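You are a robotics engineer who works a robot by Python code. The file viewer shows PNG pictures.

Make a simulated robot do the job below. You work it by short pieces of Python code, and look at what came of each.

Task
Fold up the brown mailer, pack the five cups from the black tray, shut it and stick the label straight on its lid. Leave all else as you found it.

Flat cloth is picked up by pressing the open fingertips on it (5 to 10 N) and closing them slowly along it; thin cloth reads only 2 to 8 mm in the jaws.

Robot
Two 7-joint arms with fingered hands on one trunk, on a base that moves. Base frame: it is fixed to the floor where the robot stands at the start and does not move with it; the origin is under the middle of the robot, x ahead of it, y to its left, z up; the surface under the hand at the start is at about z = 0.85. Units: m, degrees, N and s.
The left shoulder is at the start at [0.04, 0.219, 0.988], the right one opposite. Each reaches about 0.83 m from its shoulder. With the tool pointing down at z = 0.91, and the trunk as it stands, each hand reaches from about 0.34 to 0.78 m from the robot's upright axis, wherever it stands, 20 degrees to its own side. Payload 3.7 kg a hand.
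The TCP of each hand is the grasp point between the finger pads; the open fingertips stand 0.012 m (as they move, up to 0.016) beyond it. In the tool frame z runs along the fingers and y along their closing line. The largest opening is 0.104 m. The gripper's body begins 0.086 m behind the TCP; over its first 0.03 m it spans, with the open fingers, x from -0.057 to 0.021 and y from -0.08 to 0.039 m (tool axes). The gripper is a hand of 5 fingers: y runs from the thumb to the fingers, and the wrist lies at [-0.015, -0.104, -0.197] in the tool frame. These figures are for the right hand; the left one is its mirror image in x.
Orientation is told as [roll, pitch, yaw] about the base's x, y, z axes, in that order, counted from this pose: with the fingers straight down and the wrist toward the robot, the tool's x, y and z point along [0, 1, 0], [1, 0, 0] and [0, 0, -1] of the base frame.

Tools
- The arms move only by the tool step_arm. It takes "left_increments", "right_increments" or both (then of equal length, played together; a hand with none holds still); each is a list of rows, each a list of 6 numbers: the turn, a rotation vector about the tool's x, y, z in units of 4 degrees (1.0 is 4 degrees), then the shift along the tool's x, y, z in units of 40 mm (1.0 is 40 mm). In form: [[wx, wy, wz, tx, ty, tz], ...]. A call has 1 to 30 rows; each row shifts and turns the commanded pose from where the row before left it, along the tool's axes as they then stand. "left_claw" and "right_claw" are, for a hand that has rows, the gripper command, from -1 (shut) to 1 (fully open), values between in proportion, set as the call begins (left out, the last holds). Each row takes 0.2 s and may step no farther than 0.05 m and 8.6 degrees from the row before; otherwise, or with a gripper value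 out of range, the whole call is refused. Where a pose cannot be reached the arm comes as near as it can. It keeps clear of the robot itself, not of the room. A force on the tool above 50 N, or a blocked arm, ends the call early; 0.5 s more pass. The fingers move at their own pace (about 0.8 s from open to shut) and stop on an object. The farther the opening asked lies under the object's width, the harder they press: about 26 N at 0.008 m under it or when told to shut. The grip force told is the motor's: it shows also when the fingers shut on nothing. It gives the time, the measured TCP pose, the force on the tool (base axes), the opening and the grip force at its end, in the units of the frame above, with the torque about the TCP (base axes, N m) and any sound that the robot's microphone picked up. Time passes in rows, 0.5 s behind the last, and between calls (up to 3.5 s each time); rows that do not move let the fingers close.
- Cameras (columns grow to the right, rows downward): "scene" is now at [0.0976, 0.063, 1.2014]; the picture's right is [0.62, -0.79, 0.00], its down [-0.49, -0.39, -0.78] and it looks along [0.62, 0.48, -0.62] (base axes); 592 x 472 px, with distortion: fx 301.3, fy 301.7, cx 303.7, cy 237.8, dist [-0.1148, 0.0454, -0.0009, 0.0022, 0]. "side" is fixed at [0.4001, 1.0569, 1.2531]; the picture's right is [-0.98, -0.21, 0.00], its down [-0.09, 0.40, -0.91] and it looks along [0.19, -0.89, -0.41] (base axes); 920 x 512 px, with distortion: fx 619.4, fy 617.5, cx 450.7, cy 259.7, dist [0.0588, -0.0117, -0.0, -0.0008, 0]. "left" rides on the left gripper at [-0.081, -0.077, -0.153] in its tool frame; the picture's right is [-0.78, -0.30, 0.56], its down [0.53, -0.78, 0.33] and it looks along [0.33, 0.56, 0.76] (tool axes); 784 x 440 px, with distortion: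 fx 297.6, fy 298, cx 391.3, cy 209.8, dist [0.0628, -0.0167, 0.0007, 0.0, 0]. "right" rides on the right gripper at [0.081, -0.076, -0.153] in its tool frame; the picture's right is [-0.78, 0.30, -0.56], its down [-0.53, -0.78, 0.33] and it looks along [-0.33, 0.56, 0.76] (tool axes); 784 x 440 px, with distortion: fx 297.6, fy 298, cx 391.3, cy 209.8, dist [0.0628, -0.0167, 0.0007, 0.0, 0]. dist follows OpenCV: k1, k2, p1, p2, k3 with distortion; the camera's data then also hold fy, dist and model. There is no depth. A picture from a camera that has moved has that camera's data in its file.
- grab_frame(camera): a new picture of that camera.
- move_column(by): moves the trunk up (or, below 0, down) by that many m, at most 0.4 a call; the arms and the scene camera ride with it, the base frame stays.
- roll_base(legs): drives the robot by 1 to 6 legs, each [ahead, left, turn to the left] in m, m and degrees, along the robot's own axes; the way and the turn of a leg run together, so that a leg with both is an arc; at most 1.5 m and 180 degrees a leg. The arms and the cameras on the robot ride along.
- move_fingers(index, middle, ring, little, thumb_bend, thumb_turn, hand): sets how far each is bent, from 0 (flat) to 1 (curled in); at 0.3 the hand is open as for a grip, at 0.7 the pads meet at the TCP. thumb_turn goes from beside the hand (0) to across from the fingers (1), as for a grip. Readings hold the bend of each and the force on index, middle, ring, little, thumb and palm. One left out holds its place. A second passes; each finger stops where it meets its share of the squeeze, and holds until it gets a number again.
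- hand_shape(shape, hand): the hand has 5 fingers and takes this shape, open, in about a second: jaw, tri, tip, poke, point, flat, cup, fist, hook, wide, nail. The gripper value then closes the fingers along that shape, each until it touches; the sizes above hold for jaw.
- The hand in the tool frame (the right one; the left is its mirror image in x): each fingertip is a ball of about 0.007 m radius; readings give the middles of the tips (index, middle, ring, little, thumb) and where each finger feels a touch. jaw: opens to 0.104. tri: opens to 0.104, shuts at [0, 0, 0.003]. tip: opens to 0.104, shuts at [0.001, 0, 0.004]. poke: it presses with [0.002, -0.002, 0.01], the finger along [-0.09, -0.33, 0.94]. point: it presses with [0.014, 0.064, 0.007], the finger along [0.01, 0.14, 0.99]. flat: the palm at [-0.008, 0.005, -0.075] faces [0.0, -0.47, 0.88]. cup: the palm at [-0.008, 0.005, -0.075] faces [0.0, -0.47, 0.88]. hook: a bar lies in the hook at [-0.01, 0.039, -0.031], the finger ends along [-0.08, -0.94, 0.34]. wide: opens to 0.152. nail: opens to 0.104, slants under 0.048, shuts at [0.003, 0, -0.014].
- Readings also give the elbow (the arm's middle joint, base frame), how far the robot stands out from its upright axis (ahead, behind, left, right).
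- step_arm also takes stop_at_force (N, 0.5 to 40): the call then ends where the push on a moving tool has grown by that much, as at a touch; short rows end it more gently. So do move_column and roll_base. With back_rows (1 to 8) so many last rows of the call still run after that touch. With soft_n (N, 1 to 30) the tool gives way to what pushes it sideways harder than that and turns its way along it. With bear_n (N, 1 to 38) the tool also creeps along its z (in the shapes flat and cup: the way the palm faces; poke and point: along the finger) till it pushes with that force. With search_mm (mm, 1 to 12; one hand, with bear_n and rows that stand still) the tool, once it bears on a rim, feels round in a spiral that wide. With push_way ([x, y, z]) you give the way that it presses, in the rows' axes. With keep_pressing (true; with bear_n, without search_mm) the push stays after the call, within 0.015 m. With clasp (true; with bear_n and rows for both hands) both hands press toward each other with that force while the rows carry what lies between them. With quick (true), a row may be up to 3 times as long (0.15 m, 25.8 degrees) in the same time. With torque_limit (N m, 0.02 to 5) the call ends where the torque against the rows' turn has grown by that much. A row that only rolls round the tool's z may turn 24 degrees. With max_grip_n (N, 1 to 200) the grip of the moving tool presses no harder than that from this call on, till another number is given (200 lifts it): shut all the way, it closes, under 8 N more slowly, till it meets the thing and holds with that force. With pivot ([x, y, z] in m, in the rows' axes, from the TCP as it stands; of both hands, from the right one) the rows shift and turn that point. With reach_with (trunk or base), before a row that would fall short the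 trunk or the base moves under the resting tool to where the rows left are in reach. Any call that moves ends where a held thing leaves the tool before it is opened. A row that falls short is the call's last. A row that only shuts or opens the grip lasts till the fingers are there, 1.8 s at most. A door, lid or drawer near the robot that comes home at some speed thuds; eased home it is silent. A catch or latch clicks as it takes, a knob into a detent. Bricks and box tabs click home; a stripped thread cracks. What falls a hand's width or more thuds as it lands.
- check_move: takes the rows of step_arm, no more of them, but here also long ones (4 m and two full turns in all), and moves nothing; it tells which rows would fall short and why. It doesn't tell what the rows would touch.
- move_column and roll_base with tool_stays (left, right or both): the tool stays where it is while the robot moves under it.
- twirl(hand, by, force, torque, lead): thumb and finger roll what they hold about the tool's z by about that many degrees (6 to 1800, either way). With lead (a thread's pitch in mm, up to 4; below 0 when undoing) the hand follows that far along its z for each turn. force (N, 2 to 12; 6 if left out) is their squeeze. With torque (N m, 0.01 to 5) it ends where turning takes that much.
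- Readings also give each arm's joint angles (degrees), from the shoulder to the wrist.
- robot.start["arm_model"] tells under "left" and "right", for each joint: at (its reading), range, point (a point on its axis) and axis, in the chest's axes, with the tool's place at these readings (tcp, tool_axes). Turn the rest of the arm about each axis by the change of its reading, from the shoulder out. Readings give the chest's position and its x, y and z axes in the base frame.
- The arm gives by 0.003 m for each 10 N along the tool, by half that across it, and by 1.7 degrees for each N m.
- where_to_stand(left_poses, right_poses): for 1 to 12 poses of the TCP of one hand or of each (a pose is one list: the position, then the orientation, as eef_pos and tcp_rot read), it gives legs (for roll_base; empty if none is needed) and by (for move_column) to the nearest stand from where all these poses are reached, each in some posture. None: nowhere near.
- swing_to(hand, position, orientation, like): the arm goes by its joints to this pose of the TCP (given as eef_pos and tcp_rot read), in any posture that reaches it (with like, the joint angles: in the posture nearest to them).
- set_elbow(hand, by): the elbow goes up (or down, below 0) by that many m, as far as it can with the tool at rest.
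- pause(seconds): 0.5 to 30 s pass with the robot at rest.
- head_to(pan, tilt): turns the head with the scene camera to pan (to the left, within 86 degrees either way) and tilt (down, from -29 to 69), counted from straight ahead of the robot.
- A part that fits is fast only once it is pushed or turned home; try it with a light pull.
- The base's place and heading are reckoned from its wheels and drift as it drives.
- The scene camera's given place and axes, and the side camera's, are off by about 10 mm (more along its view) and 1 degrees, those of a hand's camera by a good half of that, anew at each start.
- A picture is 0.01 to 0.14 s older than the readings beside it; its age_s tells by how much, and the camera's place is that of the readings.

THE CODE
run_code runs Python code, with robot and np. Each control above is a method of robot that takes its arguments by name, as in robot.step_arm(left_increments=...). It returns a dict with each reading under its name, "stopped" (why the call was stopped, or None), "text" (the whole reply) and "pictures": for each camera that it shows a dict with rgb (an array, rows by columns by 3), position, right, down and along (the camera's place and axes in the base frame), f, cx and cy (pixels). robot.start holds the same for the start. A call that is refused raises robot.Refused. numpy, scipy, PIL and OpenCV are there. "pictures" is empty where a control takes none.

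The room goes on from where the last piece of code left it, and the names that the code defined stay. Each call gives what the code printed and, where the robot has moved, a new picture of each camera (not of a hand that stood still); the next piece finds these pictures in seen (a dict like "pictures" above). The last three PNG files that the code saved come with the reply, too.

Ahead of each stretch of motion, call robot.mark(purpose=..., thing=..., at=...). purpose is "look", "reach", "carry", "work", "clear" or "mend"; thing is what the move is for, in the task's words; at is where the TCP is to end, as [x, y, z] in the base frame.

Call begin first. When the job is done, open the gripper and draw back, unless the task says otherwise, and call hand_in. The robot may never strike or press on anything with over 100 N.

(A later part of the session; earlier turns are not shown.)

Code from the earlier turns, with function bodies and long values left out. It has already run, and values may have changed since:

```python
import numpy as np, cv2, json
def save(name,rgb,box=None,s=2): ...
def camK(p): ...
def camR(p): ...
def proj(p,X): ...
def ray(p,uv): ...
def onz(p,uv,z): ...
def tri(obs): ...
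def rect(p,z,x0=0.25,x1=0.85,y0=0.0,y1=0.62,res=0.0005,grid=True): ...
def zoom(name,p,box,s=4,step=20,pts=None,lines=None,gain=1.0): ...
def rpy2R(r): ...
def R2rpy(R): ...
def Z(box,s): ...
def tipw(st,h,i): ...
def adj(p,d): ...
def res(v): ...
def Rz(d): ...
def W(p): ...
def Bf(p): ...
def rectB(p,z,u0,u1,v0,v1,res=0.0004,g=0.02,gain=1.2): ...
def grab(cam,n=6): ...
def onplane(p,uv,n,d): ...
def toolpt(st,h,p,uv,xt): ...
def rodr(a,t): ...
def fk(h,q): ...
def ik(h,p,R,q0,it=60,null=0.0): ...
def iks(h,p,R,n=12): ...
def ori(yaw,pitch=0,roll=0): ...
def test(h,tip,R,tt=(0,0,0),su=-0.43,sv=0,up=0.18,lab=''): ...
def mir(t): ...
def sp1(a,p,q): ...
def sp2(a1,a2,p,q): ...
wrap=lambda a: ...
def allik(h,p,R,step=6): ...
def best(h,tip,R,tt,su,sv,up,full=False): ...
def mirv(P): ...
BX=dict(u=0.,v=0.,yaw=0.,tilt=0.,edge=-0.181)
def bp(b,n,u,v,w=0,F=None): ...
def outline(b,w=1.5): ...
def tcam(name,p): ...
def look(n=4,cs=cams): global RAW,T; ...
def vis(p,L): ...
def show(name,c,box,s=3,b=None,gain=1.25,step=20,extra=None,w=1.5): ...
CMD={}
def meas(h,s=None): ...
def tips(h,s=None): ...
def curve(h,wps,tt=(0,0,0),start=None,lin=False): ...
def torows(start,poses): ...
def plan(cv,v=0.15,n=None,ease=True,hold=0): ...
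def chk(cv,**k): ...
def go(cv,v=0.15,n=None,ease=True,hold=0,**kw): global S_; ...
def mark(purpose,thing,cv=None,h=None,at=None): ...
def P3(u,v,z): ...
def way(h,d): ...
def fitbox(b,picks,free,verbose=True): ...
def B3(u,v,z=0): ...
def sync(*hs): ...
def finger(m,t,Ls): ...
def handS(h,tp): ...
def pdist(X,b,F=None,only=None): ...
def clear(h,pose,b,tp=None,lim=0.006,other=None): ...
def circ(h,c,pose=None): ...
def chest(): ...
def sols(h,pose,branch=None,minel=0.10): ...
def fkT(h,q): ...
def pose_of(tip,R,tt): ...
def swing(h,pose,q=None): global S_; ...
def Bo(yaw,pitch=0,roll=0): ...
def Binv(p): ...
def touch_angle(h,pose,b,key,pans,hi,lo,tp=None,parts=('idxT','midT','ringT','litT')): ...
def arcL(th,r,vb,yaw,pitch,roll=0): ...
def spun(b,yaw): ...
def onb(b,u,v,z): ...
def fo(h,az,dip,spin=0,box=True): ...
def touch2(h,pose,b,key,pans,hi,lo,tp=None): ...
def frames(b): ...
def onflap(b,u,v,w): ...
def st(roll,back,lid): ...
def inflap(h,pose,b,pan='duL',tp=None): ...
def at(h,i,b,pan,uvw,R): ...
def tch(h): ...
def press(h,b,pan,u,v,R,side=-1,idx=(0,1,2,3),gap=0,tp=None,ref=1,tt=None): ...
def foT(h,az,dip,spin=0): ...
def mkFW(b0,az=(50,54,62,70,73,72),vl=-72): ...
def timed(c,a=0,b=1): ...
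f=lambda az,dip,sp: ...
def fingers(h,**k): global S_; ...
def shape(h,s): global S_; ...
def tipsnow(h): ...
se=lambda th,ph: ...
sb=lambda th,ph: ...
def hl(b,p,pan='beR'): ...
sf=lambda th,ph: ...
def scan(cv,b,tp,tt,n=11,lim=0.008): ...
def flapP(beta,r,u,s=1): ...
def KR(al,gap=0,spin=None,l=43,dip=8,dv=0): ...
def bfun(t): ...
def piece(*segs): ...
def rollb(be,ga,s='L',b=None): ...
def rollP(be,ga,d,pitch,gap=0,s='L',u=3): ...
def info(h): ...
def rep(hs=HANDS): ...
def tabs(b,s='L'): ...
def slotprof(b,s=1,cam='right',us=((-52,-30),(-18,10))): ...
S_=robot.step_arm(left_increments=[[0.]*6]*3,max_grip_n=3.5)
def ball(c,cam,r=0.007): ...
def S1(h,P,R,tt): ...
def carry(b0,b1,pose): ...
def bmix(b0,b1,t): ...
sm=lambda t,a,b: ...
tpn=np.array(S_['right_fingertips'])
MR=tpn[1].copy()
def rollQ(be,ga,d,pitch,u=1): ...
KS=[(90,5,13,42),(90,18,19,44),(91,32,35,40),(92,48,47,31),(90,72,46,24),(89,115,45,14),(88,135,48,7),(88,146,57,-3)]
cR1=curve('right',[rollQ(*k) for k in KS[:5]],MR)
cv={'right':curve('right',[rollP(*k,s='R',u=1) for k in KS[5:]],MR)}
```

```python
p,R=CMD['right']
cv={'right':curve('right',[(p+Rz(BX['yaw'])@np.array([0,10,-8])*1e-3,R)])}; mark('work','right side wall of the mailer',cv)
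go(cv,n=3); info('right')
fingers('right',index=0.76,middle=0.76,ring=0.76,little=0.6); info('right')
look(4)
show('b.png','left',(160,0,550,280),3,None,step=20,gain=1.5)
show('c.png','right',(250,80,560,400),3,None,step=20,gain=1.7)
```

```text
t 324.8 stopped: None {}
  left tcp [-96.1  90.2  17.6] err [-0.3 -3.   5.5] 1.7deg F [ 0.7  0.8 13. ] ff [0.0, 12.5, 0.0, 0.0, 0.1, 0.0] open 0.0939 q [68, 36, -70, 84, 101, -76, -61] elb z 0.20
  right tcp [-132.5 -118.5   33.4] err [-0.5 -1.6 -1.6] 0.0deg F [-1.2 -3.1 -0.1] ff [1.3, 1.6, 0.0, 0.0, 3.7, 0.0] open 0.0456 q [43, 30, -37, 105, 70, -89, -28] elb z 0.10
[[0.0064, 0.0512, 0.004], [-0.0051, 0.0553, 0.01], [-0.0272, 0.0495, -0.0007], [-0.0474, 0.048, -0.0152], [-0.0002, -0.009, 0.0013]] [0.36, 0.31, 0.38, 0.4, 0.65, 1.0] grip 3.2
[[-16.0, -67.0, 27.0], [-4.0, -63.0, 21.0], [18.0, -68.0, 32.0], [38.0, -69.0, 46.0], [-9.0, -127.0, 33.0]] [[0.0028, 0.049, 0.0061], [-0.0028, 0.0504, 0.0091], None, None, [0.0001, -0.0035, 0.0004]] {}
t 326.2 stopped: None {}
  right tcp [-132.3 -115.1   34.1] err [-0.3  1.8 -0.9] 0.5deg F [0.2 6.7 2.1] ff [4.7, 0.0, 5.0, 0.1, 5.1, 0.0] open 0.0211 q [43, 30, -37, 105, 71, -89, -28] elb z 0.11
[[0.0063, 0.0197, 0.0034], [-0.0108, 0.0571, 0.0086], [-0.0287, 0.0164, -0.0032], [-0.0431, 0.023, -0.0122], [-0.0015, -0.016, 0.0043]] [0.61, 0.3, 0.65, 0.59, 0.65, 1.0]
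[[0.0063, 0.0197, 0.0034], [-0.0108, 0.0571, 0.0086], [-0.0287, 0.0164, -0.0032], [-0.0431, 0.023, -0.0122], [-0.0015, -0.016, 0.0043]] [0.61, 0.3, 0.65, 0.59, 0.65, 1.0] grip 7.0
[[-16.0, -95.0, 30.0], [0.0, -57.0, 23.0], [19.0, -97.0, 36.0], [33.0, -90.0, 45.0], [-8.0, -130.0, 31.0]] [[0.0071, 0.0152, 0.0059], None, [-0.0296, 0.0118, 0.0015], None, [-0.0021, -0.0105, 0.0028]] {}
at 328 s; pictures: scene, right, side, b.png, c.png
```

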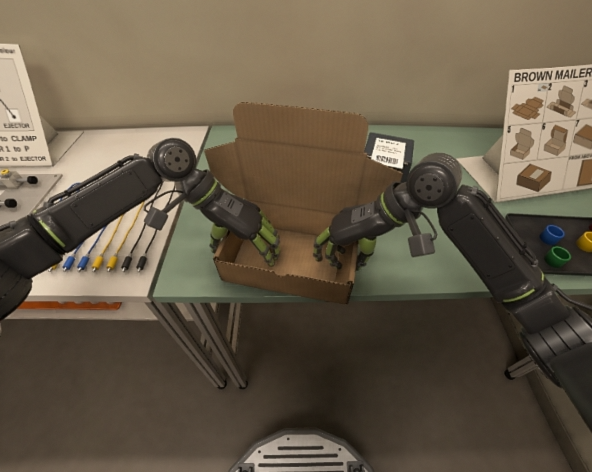

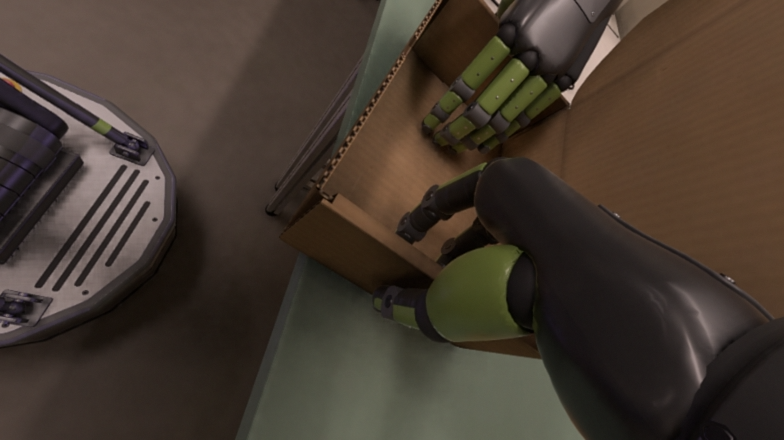

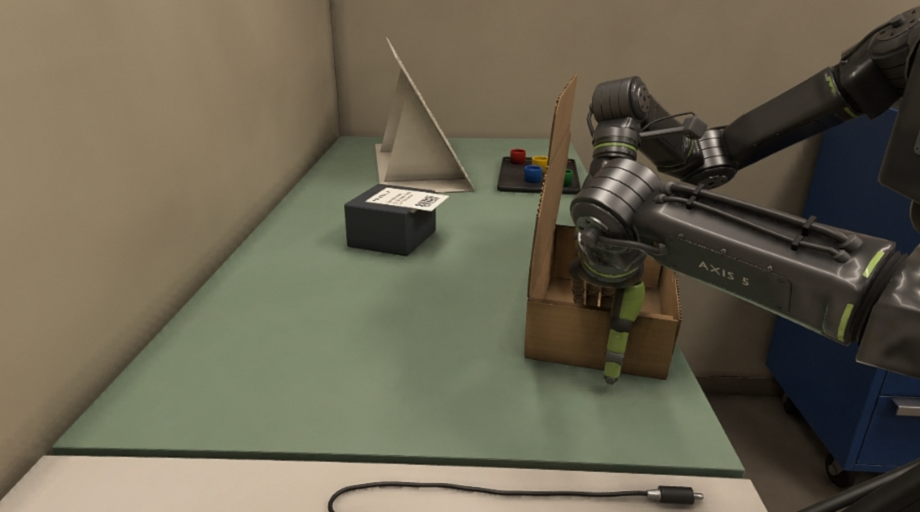

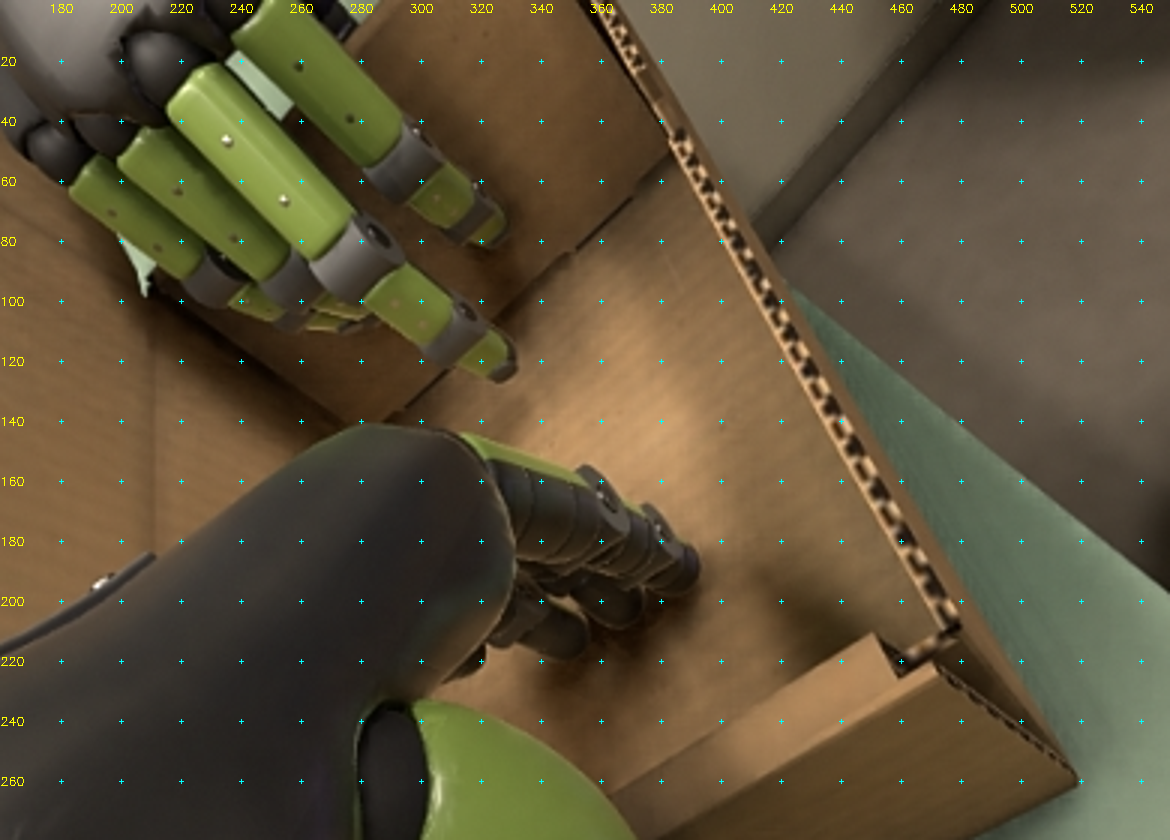

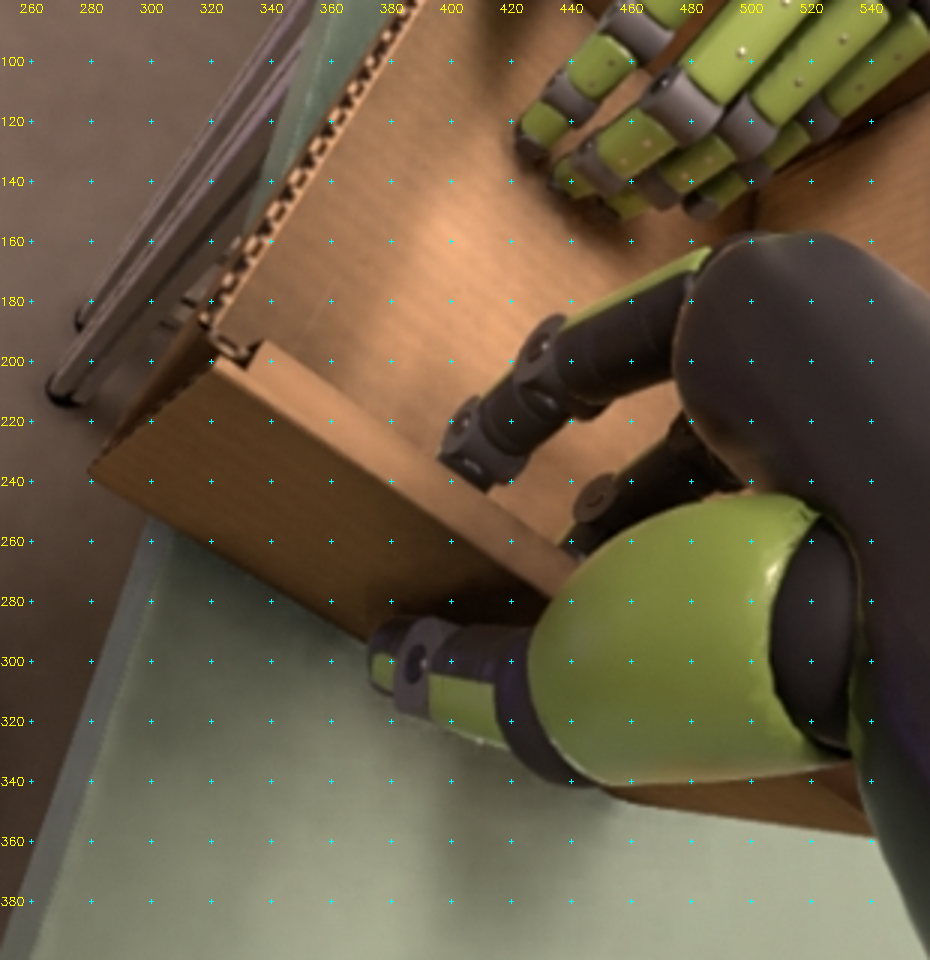

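```python
fingers('right',index=0.8,middle=0.8,ring=0.8,thumb_bend=0.74); info('right'); rep()
look(4)
show('b.png','left',(160,0,550,280),3,None,step=20,gain=1.5)
show('c.png','right',(250,80,560,400),3,None,step=20,gain=1.7)
```

```text
t 331.4 stopped: None {}
  right tcp [-132.9 -118.5   33.3] err [-0.9 -1.5 -1.7] 0.3deg F [-1.6 -1.9  0.2] ff [4.9, 0.4, 5.6, 0.0, 12.7, 0.0] open 0.0054 q [43, 30, -37, 105, 70, -89, -28] elb z 0.11
[[0.0061, 0.0093, -0.0006], [-0.0109, 0.0105, -0.0002], [-0.0281, 0.009, -0.0063], [-0.0422, 0.0216, -0.0121], [-0.0004, -0.0108, 0.0026]] [0.71, 0.71, 0.72, 0.6, 0.69, 1.0]
[[0.0061, 0.0093, -0.0006], [-0.0109, 0.0105, -0.0002], [-0.0281, 0.009, -0.0063], [-0.0422, 0.0216, -0.0121], [-0.0004, -0.0108, 0.0026]] [0.71, 0.71, 0.72, 0.6, 0.69, 1.0] grip 11.3
[[-16.0, -108.0, 33.0], [1.0, -107.0, 33.0], [18.0, -108.0, 39.0], [32.0, -95.0, 44.0], [-9.0, -128.0, 31.0]] [[0.0059, 0.0038, 0.0006], [-0.0103, 0.004, 0.0004], [-0.0269, 0.0038, -0.007], None, [0.0003, -0.0047, 0.0031]] {}
t 331.4 stopped: None {}
  left tcp [-96.5  89.5  18.5] err [-0.7 -3.6  6.4] 1.7deg F [-0.2 -1.7 11.5] ff [0.0, 11.8, 0.1, 0.0, 0.0, 0.0] open 0.0929 q [68, 36, -70, 84, 101, -76, -61] elb z 0.20
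  right tcp [-132.9 -118.5   33.3] err [-0.9 -1.5 -1.7] 0.3deg F [-1.6 -1.9  0.2] ff [4.9, 0.4, 5.6, 0.0, 12.7, 0.0] open 0.0054 q [43, 30, -37, 105, 70, -89, -28] elb z 0.11
at 334 s; pictures: scene, right, side, b.png, c.png
```

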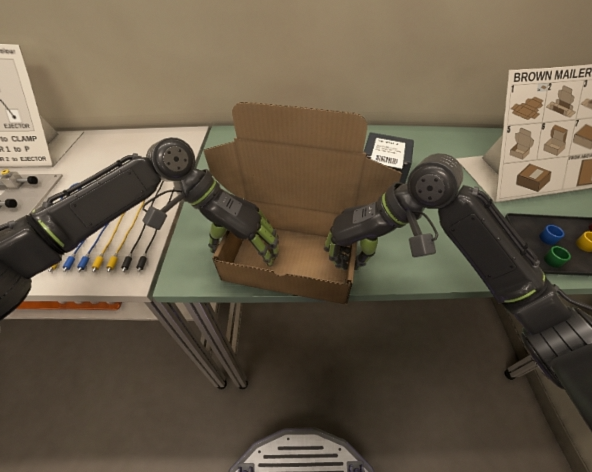

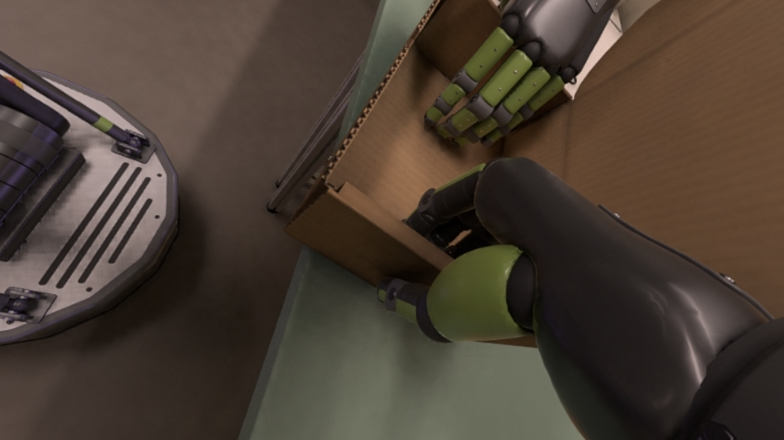

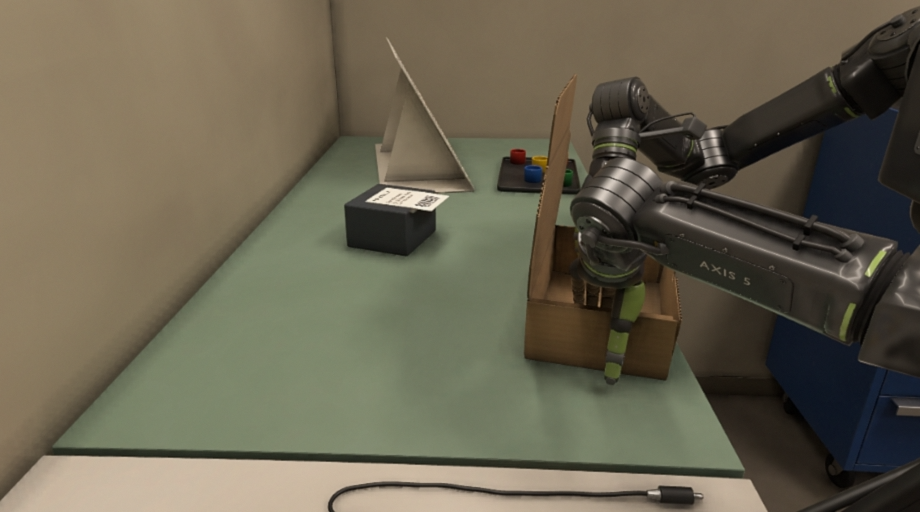

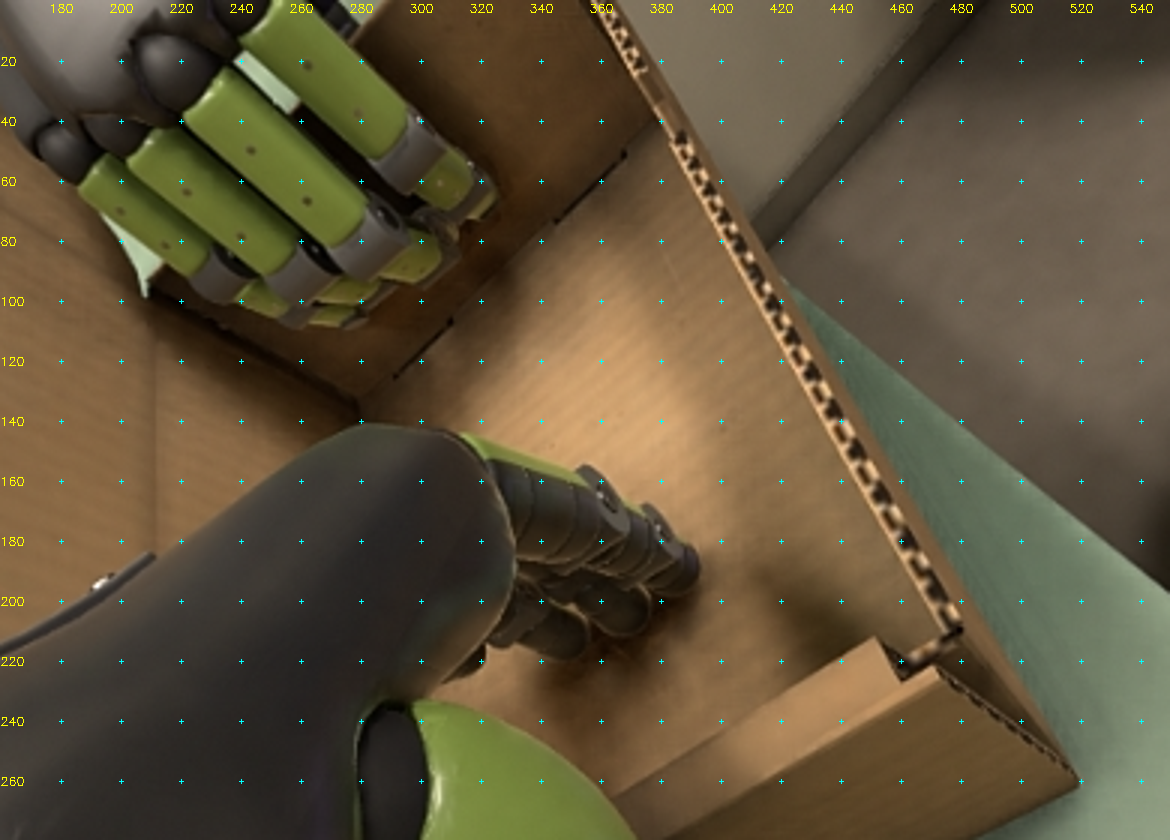

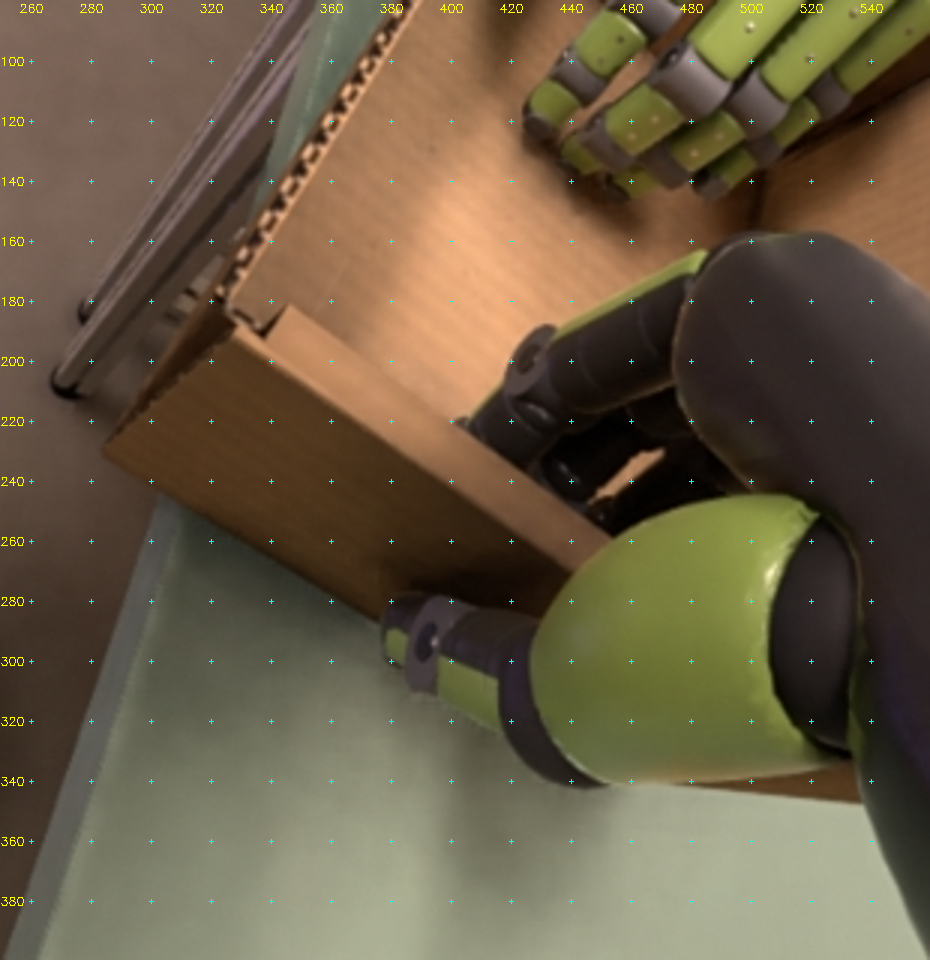

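```python
BX.update(outR=90,topR=78,inR=102,feR=90,beR=90)
tpl=np.array(S_['left_fingertips']); LI=np.array([-0.006,0.0575,0.002]); print(tpl)
cl=curve('left',[(B3(-22,44,72),Bo(-90,-4)),(B3(-32,28,112),Bo(-78,-3)),(B3(-52,-55,118),Bo(-32,0)),(B3(-46,-114,93),Bo(-6,2))],LI)
cv={'left':cl}
scan(cv,BX,{'right':S_['right_fingertips'],'left':tpl},{'left':LI},n=13,lim=0.008)
ps=(B3(-46,-114,82)-Bo(-6,2)@LI,Bo(-6,2)); print(clear('left',ps,BX,tpl,0.008,other=('right',meas('right'),S_['right_fingertips'])))
chk(cv)
```

```text
[[-0.0059  0.0583  0.0011]
 [ 0.0117  0.0567  0.0042]
 [ 0.027   0.059   0.0003]
 [ 0.0425  0.0563 -0.0197]
 [-0.0012 -0.0597  0.0011]]
0.00 l [-22, 40, 6] {'idxT/base': -3, 'midT/base': -6, 'ringT/base': -3, 'thb/feL': 6, 'thb/outL': 2, 'thb/topL': 2, 'thb/inL': 8, 'idxT/table': -1, 'midT/table': -4, 'ringT/table': 0, 'thbT/table': 7} 49
0.08 l [-22, 43, 40] {} 47
0.17 l [-22, 44, 71] {} 44
0.25 l [-28, 35, 105] {} 48
0.33 l [-35, 21, 113] {} 42
0.42 l [-40, 7, 115] {} 35
0.50 l [-45, -8, 117] {} 28
0.58 l [-49, -23, 117] {} 22
0.67 l [-52, -40, 118] {} 17
0.75 l [-52, -56, 118] {} 14
0.83 l [-51, -74, 114] {'idx/hand': 3, 'idxT/hand': 2, 'mid/hand': 6, 'midT/hand': 5} 13
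0.92 l [-49, -94, 104] {'idx/hand': -5, 'idxT/hand': -6, 'mid/hand': -10, 'midT/hand': -10, 'ring/hand': 3, 'ringT/hand': 0} 14
1.00 l [-46, -114, 93] {'idx/hand': -5, 'idxT/hand': -5, 'mid/hand': -13, 'midT/hand': -13, 'ring/hand': -11, 'ringT/hand': -11, 'lit/hand': 7, 'litT/hand': 1} 18
{'idxT/feR': 1, 'idxT/outR': 1, 'idxT/topR': -3, 'idxT/inR': -3, 'idx/hand': -4, 'idxT/hand': 1, 'mid/hand': -13, 'midT/hand': -7, 'ring/hand': -9, 'ringT/hand': -9, 'lit/hand': 3, 'litT/hand': 0}
rows 16 every row is in reach
left fingertips at the last pose, as now bent (base frame): [[0.312, 0.21, 0.942], [0.316, 0.227, 0.94], [0.318, 0.243, 0.944], [0.318, 0.259, 0.963], [0.197, 0.233, 0.939]]
at 336 s; pictures: scene, side
```

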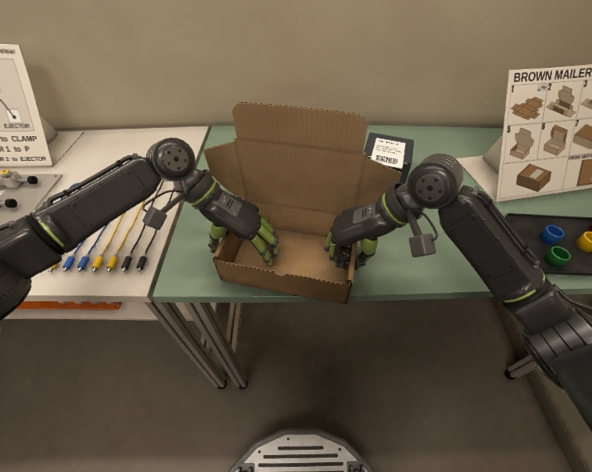

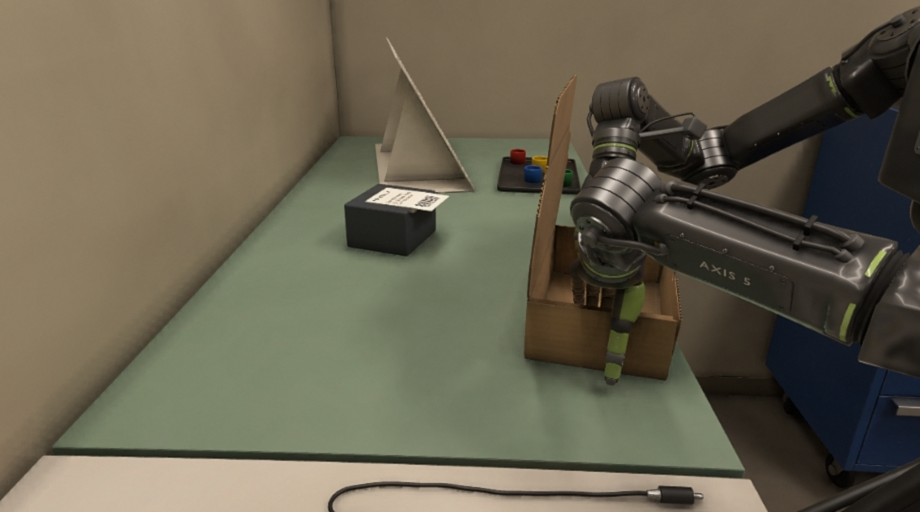

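```python
B0=dict(BX); pv=B3(0,110); Rr=Rz(11); c=Rr@(B3(0,0)-pv)+pv; BN=dict(B0,u=c[0],v=c[1],yaw=B0['yaw']+11); print(c,BN['yaw'])
pr0=CMD['right']; 
def arc(t,p=pr0,pv=pv):
    Rr=Rz(11*t); return Rr@(p[0]-pv)+pv+[0,0,0.002*min(1,3*t)],Rr@p[1]
cr=(arc,0.06)
w=[(B3(-22,44,72),Bo(-90,-4)),(B3(-30,30,112),Bo(-76,-3))]
BX.update(BN)
for az,uu in((6,-56),(12,-56),(0,-58)):
    R=Bo(az,2); ps=(B3(uu,-114,82)-R@LI,R); print(az,uu,clear('left',ps,BN,tpl,0.008,other=('right',arc(1),S_['right_fingertips'])),S1('left',B3(uu,-114,82),R,LI))
w+=[(B3(-68,-50,118),Bo(-26,0)),(B3(-58,-114,94),Bo(6,2))]
BX.update(B0)
cl=curve('left',w,LI)
cv={'left':cl,'right':timed(cr,0.22,0.85)}
for t in np.linspace(0.1,1,10):
    b=bmix(B0,BN,sm(t,0.22,0.85)); ps=cv['left'][0](t); pr=cv['right'][0](t)
    print('%.1f'%t,clear('left',ps,b,tpl,0.008,other=('right',pr,S_['right_fingertips'])),round(sols('left',ps,False)[0][0]),round(sols('right',pr,False)[0][0]))
chk(cv)
```

```text
[-0.07880447 -0.00752564  0.849     ] -0.5175329361169254
6 -56 {'idxT/feR': 2, 'idxT/outR': 1, 'idxT/topR': -3, 'idxT/inR': -3, 'idx/hand': 7, 'mid/hand': 1, 'midT/hand': 6} None
12 -56 {'idxT/feR': 2, 'idxT/outR': 1, 'idxT/topR': -3, 'idxT/inR': -3, 'idx/hand': 7, 'mid/hand': 2, 'midT/hand': 7} None
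0 -58 {'idxT/feR': 2, 'idxT/outR': 1, 'idxT/topR': -3, 'idxT/inR': -3, 'mid/hand': 1, 'midT/hand': 6, 'ring/hand': 7, 'ringT/hand': 7} [(17, [91, 1, -96, 113, 52, -98, 110])]
0.1 {} 45 39
0.2 {} 48 39
0.3 {} 41 40
0.4 {} 31 42
0.5 {} 23 46
0.6 {} 17 50
0.7 {} 15 53
0.8 {} 17 55
0.9 {'mid/hand': 8, 'midT/hand': 8} 23 55
Traceback (most recent call last):
  File "code199", line 16, in <module>
    print('%.1f'%t,clear('left',ps,b,tpl,0.008,other=('right',pr,S_['right_fingertips'])),round(sols('left',ps,False)[0][0]),round(sols('right',pr,False)[0][0]))
                                                                                                ~~~~~~~~~~~~~~~~~~~~~^^^
IndexError: list index out of range
at 336 s; pictures: none, as the robot has not moved
```

```python
BX.update(BN)
for az in (-5,-12,-20):
  for pt in (-3,3,8):
    R=Bo(az,pt); P=B3(-63,-114,82); cc=clear('left',(P-R@LI,R),BN,tpl,0.012,other=('right',arc(1),S_['right_fingertips'])); print(az,pt,{k:v for k,v in cc.items() if 'hand' in k or 'front' in k},S1('left',P,R,LI),S1('left',P+[0,0,0.03],R,LI))
BX.update(B0)
```

```text
-5 -3 {'idx/hand': 11, 'mid/hand': 2, 'midT/hand': 8, 'ring/hand': 6, 'ringT/hand': 8} [(26, [102, 3, -102, 113, 63, -84, 108])] [(26, [102, 4, -96, 113, 65, -89, 104])]
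-5 3 {'mid/hand': 5, 'midT/hand': 9, 'ring/hand': 9, 'ringT/hand': 10} [(25, [98, 2, -102, 116, 54, -89, 112])] [(25, [106, 2, -102, 117, 61, -86, 112])]
-5 8 {'mid/hand': 7, 'midT/hand': 10, 'ring/hand': 11, 'ringT/hand': 11} [(20, [94, 2, -102, 118, 46, -95, 113])] [(23, [103, 2, -102, 119, 54, -92, 115])]
-12 -3 {'idx/hand': 11, 'mid/hand': 0, 'midT/hand': 7, 'ring/hand': 2, 'ringT/hand': 4, 'lit/hand': 8, 'litT/hand': 8} [(29, [101, 7, -102, 115, 61, -80, 101])] [(29, [108, 7, -102, 115, 68, -77, 101])]
-12 3 {'mid/hand': 4, 'midT/hand': 8, 'ring/hand': 5, 'ringT/hand': 6, 'lit/hand': 12, 'litT/hand': 11} [(25, [105, 5, -108, 119, 55, -78, 110])] [(25, [113, 5, -108, 119, 62, -75, 110])]
-12 8 {'mid/hand': 6, 'midT/hand': 9, 'ring/hand': 8, 'ringT/hand': 8} [(23, [110, 1, -114, 121, 50, -77, 119])] [(22, [118, 1, -114, 122, 57, -72, 119])]
-20 -3 {'idx/hand': 12, 'mid/hand': -2, 'midT/hand': 6, 'ring/hand': -3, 'ringT/hand': 0, 'lit/hand': 2, 'litT/hand': 1} [(27, [114, 6, -114, 117, 65, -61, 100])] [(27, [121, 6, -114, 117, 72, -58, 98])]
-20 3 {'mid/hand': 2, 'midT/hand': 7, 'ring/hand': 1, 'ringT/hand': 2, 'lit/hand': 6, 'litT/hand': 4} [(23, [119, 3, -120, 121, 56, -59, 113])] [(23, [126, 3, -120, 121, 63, -55, 111])]
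-20 8 {'mid/hand': 4, 'midT/hand': 7, 'ring/hand': 3, 'ringT/hand': 3, 'lit/hand': 9, 'litT/hand': 6} [(20, [116, 3, -120, 124, 47, -65, 118])] [(20, [124, 3, -120, 124, 53, -60, 118])]
at 336 s; pictures: none, as the robot has not moved
```

```python
w=[(B3(-22,44,72),Bo(-90,-4)),(B3(-30,30,112),Bo(-78,-3))]
BX.update(BN); w+=[(B3(-72,-50,118),Bo(-34,-2)),(B3(-63,-114,95),Bo(-9,-2))]; BX.update(B0)
cl=curve('left',w,LI)
cv={'left':cl,'right':timed(cr,0.22,0.85)}
for t in np.linspace(0.1,1,10):
    b=bmix(B0,BN,sm(t,0.22,0.85)); ps=cv['left'][0](t); pr=cv['right'][0](t)
    print('%.1f'%t,clear('left',ps,b,tpl,0.008,other=('right',pr,S_['right_fingertips'])),round(sols('left',ps,False)[0][0]))
r=chk(cv)
if 'every row is in reach' in r['text']:
    mark('reach','top of the right side wall',cv,h='left')
    go(cv,v=0.15,max_grip_n=10); info('right'); info('left')
    look(4)
    show('a.png','right',(230,60,530,360),3.4,BN,step=20,gain=1.5)
    show('b.png','side',(480,200,740,400),4,BN,step=20,gain=1.4)
```

```text
0.1 {} 46
0.2 {} 46
0.3 {} 44
0.4 {} 35
0.5 {} 27
0.6 {} 21
0.7 {} 17
0.8 {} 17
0.9 {} 21
1.0 {'mid/hand': 2, 'midT/hand': 3, 'ring/hand': 3, 'ringT/hand': 3} 28
rows 17 every row is in reach
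left fingertips at the last pose, as now bent (base frame): [[0.338, 0.201, 0.944], [0.339, 0.218, 0.941], [0.34, 0.234, 0.946], [0.339, 0.25, 0.965], [0.221, 0.208, 0.949]]
right fingertips at the last pose, as now bent (base frame): [[0.386, 0.214, 0.885], [0.402, 0.218, 0.886], [0.419, 0.217, 0.891], [0.431, 0.234, 0.896], [0.394, 0.195, 0.882]]
t 342.2 stopped: None {}
  left tcp [-199.7 -105.4   98.6] err [-1.2  0.1 -0.4] 0.3deg F [ 0.3  0.1 -0.7] ff [0.1, 0.1, 0.0, 0.0, 0.1, 0.1] open 0.0933 q [84, 6, -85, 115, 51, -101, 93] elb z 0.27
  right tcp [ -88.6 -124.8   36.7] err [ 0.6 -1.6 -0.3] 0.2deg F [-0.1  0.   0.3] ff [6.2, 2.6, 1.7, 0.0, 10.4, 0.0] open 0.0062 q [50, 26, -38, 90, 76, -92, -45] elb z 0.13
[[0.0071, 0.0075, 0.0], [-0.0108, 0.007, -0.0022], [-0.0274, 0.0048, -0.0084], [-0.0422, 0.0216, -0.0121], [0.002, -0.0115, 0.0025]] [0.71, 0.72, 0.73, 0.6, 0.69, 1.0] grip 10.3
[[26.0, -109.0, 36.0], [44.0, -106.0, 39.0], [61.0, -105.0, 45.0], [72.0, -85.0, 48.0], [35.0, -127.0, 35.0]] [[0.0068, 0.0037, 0.0], [-0.0086, 0.002, -0.002], [-0.0267, -0.0006, -0.0088], None, [0.0001, -0.0066, 0.0028]] {}
[[-0.0059, 0.0583, 0.0011], [0.011, 0.058, 0.0044], [0.027, 0.059, 0.0003], [0.0425, 0.0563, -0.0197], [-0.0012, -0.0597, 0.0011]] [0.32, 0.3, 0.3, 0.3, 0.36, 0.97] grip 0.1
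[[-20.0, -122.0, 95.0], [-21.0, -105.0, 92.0], [-20.0, -89.0, 96.0], [-23.0, -74.0, 116.0], [-138.0, -121.0, 100.0]] None {}
at 344 s; pictures: scene, right, left, side, a.png, b.png
```

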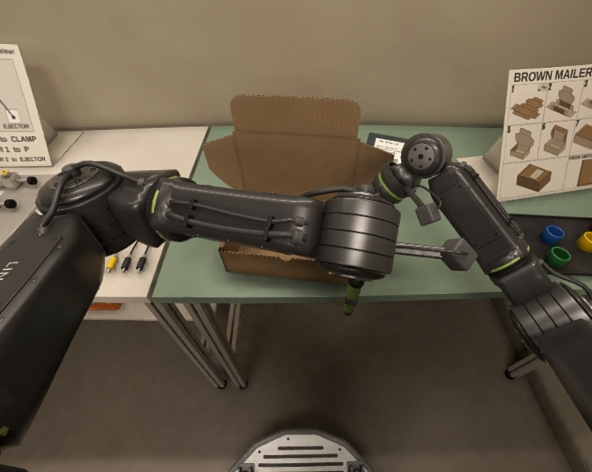

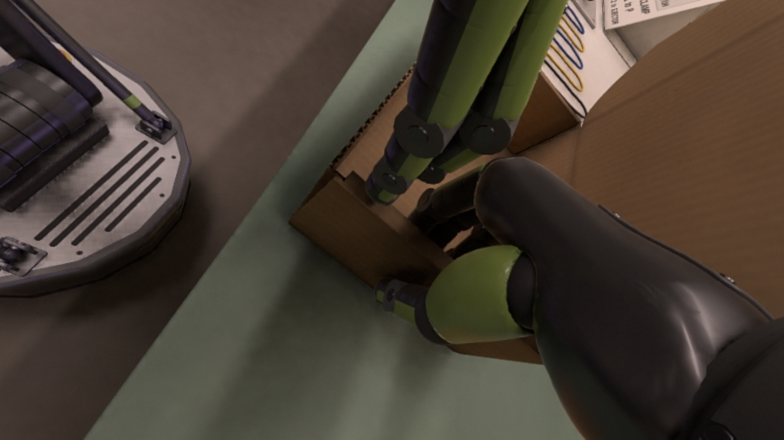

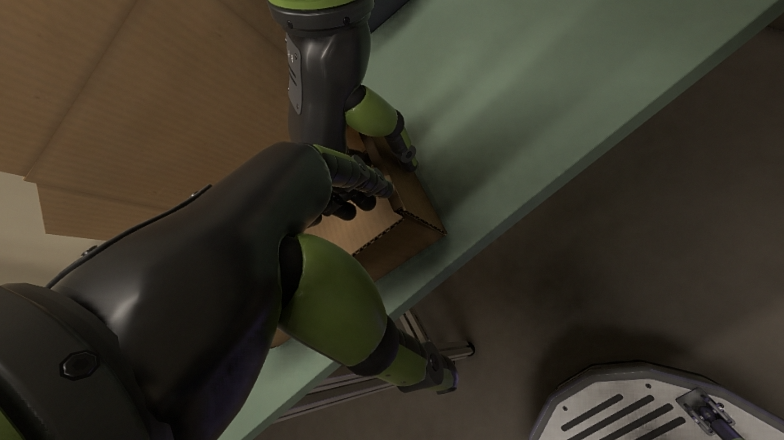

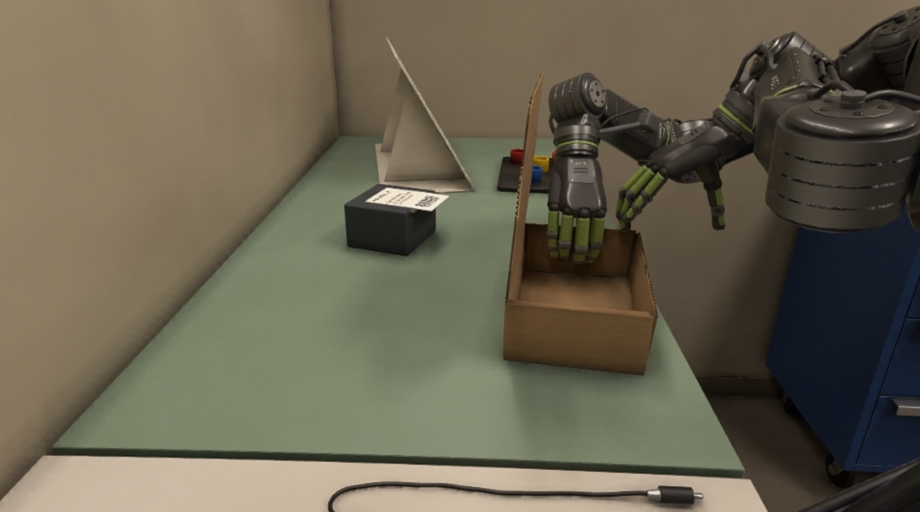

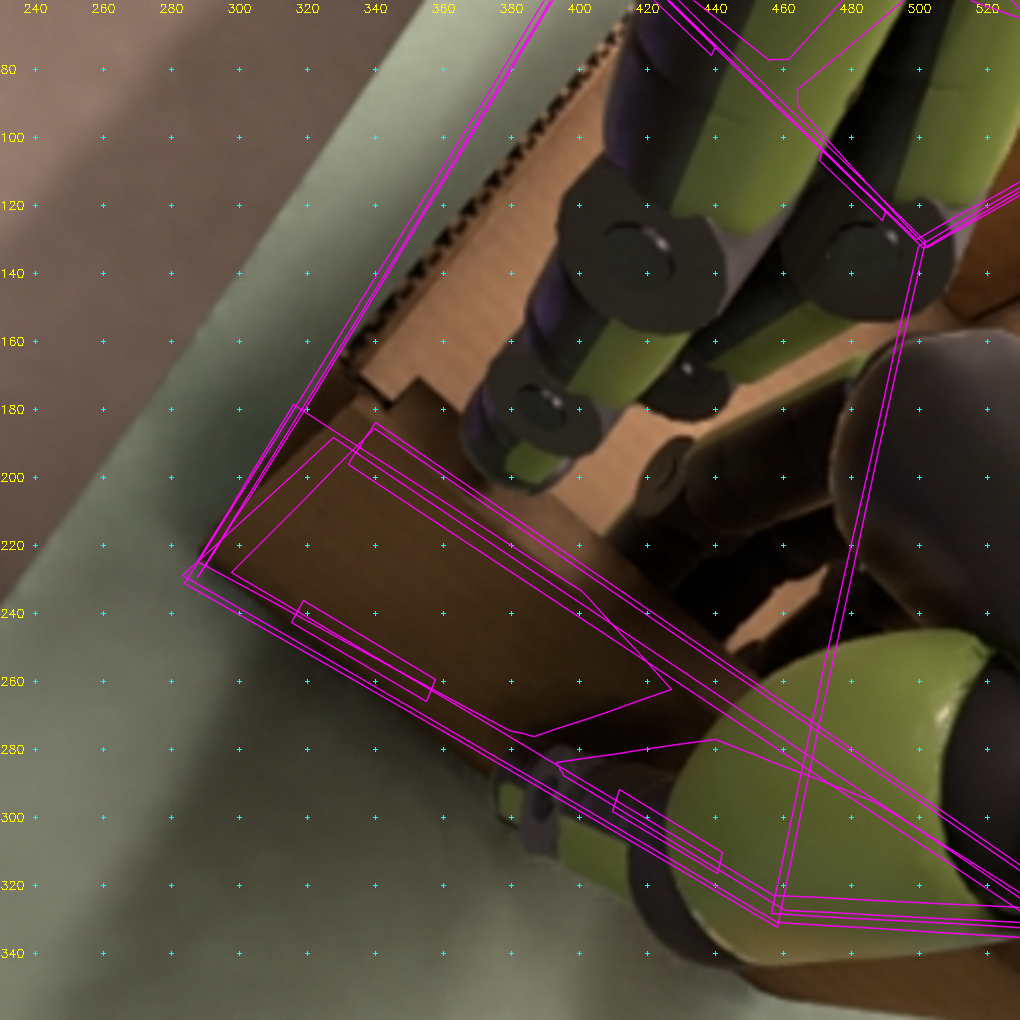

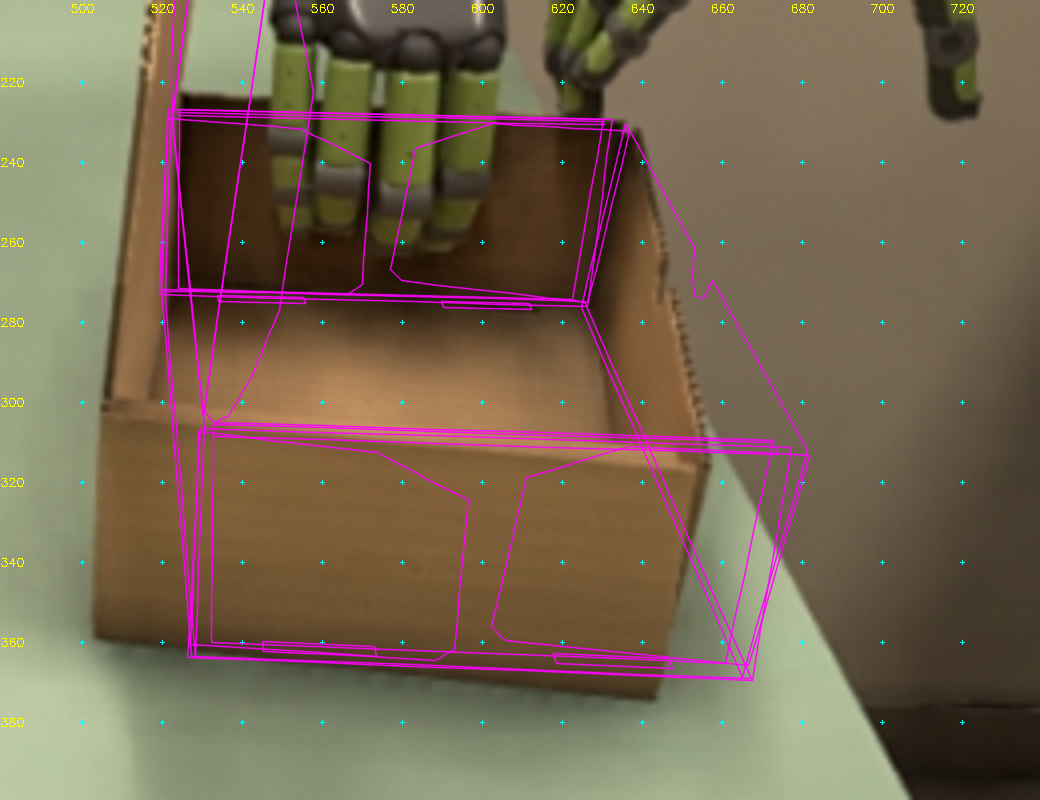

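```python
b=dict(BN,u=-0.066,yaw=-7,roll=-0.8,rv=0.122)
picks=[('side','outL',78,120.7,-1.5,(502.7,359)),('side','outL',-78,120.7,-1.5,(643,374.5)),('side','outL',-78,194.7,-1.5,(653.5,316.5)),('side','outL',78,194.7,-1.5,(504.7,302.5)),
('side','front',-150,118,0,(657,313.5)),('side','front',-150,-118,0,(638.5,231.5)),('side','inR',74.3,-201.5,0,(524,222.5)),
('scene','base',-78.5,122,-1.5,(225.5,271.5)),('scene','lid',302,-111,0,(358.5,140)),('scene','lid',302,111,0,(233.5,132)),
('right','outR',-78,-120.7,-1.5,(289.5,223.5)),('right','outR',-78,-194.7,-1.5,(334,177.5)),('right','topR',-74.3,-201.5,-1.5,(352.5,170.5)),('right','front',-150,-118,0,(331,164)),
('left','outR',-78,-120.7,-1.5,(446,233.5)),('left','front',-150,-118,0,(403,216))]
fitbox(b,picks,['u','v','yaw','roll','front','lid'])
BX.update(b); info('right'); info('left')
tp=tips('left')
ex=[ball(tp[0],'right'),[tp[0],tp[0]-[0,0,0.014]]]+[[bp(BX,'topR',u,v,-1.5) for u in(-74,0)] for v in (-194.7,-201.5)]+[[bp(BX,'outR',u,v,-1.5) for u,v in((0,-194.7),(-78,-194.7),(-78,-120.7),(0,-120.7))]]
show('a.png','right',(280,140,450,280),6,None,step=20,gain=1.8,extra=ex)
show('b.png','left',(340,130,470,260),7,None,step=20,gain=2,extra=[ball(tp[0],'left')]+ex[1:])
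print(np.round(Binv(bp(BX,'topR',-60,-201.5,-1.5)),1))
```

```text
{'u': -0.0652, 'v': -0.009, 'yaw': -7.0283, 'roll': -0.3693, 'front': 85.5005, 'lid': 6.7078} [-0.2  0.   0.8 -0.9 -1.  -1.3 -0.   0.  -0.4  1.3 -1.6  0.4 -0.   1.7
  0.5  1.1  1.  -0.5 -3.1  0.1 -1.1 -1.9  1.2  0.   0.8 -1.6 -0.4  1.2
  1.9 -1.3  1.1  1.5]
[[0.0071, 0.0075, 0.0], [-0.0108, 0.007, -0.0022], [-0.0274, 0.0048, -0.0084], [-0.0422, 0.0216, -0.0121], [0.002, -0.0115, 0.0025]] [0.71, 0.72, 0.73, 0.6, 0.69, 1.0] grip 10.3
[[-17.0, -111.0, 36.0], [1.0, -110.0, 39.0], [18.0, -110.0, 45.0], [30.0, -91.0, 48.0], [-10.0, -130.0, 35.0]] [[0.0068, 0.0037, 0.0], [-0.0086, 0.002, -0.002], [-0.0267, -0.0006, -0.0088], None, [0.0001, -0.0066, 0.0028]] {}
[[-0.0059, 0.0583, 0.0011], [0.011, 0.058, 0.0044], [0.027, 0.059, 0.0003], [0.0425, 0.0563, -0.0197], [-0.0012, -0.0597, 0.0011]] [0.32, 0.3, 0.3, 0.3, 0.36, 0.97] grip 0.1
[[-64.0, -120.0, 95.0], [-63.0, -103.0, 92.0], [-62.0, -88.0, 96.0], [-63.0, -72.0, 116.0], [-181.0, -111.0, 100.0]] None {}
[ -60.  -113.9   79.7]
at 344 s; pictures: a.png, b.png
```

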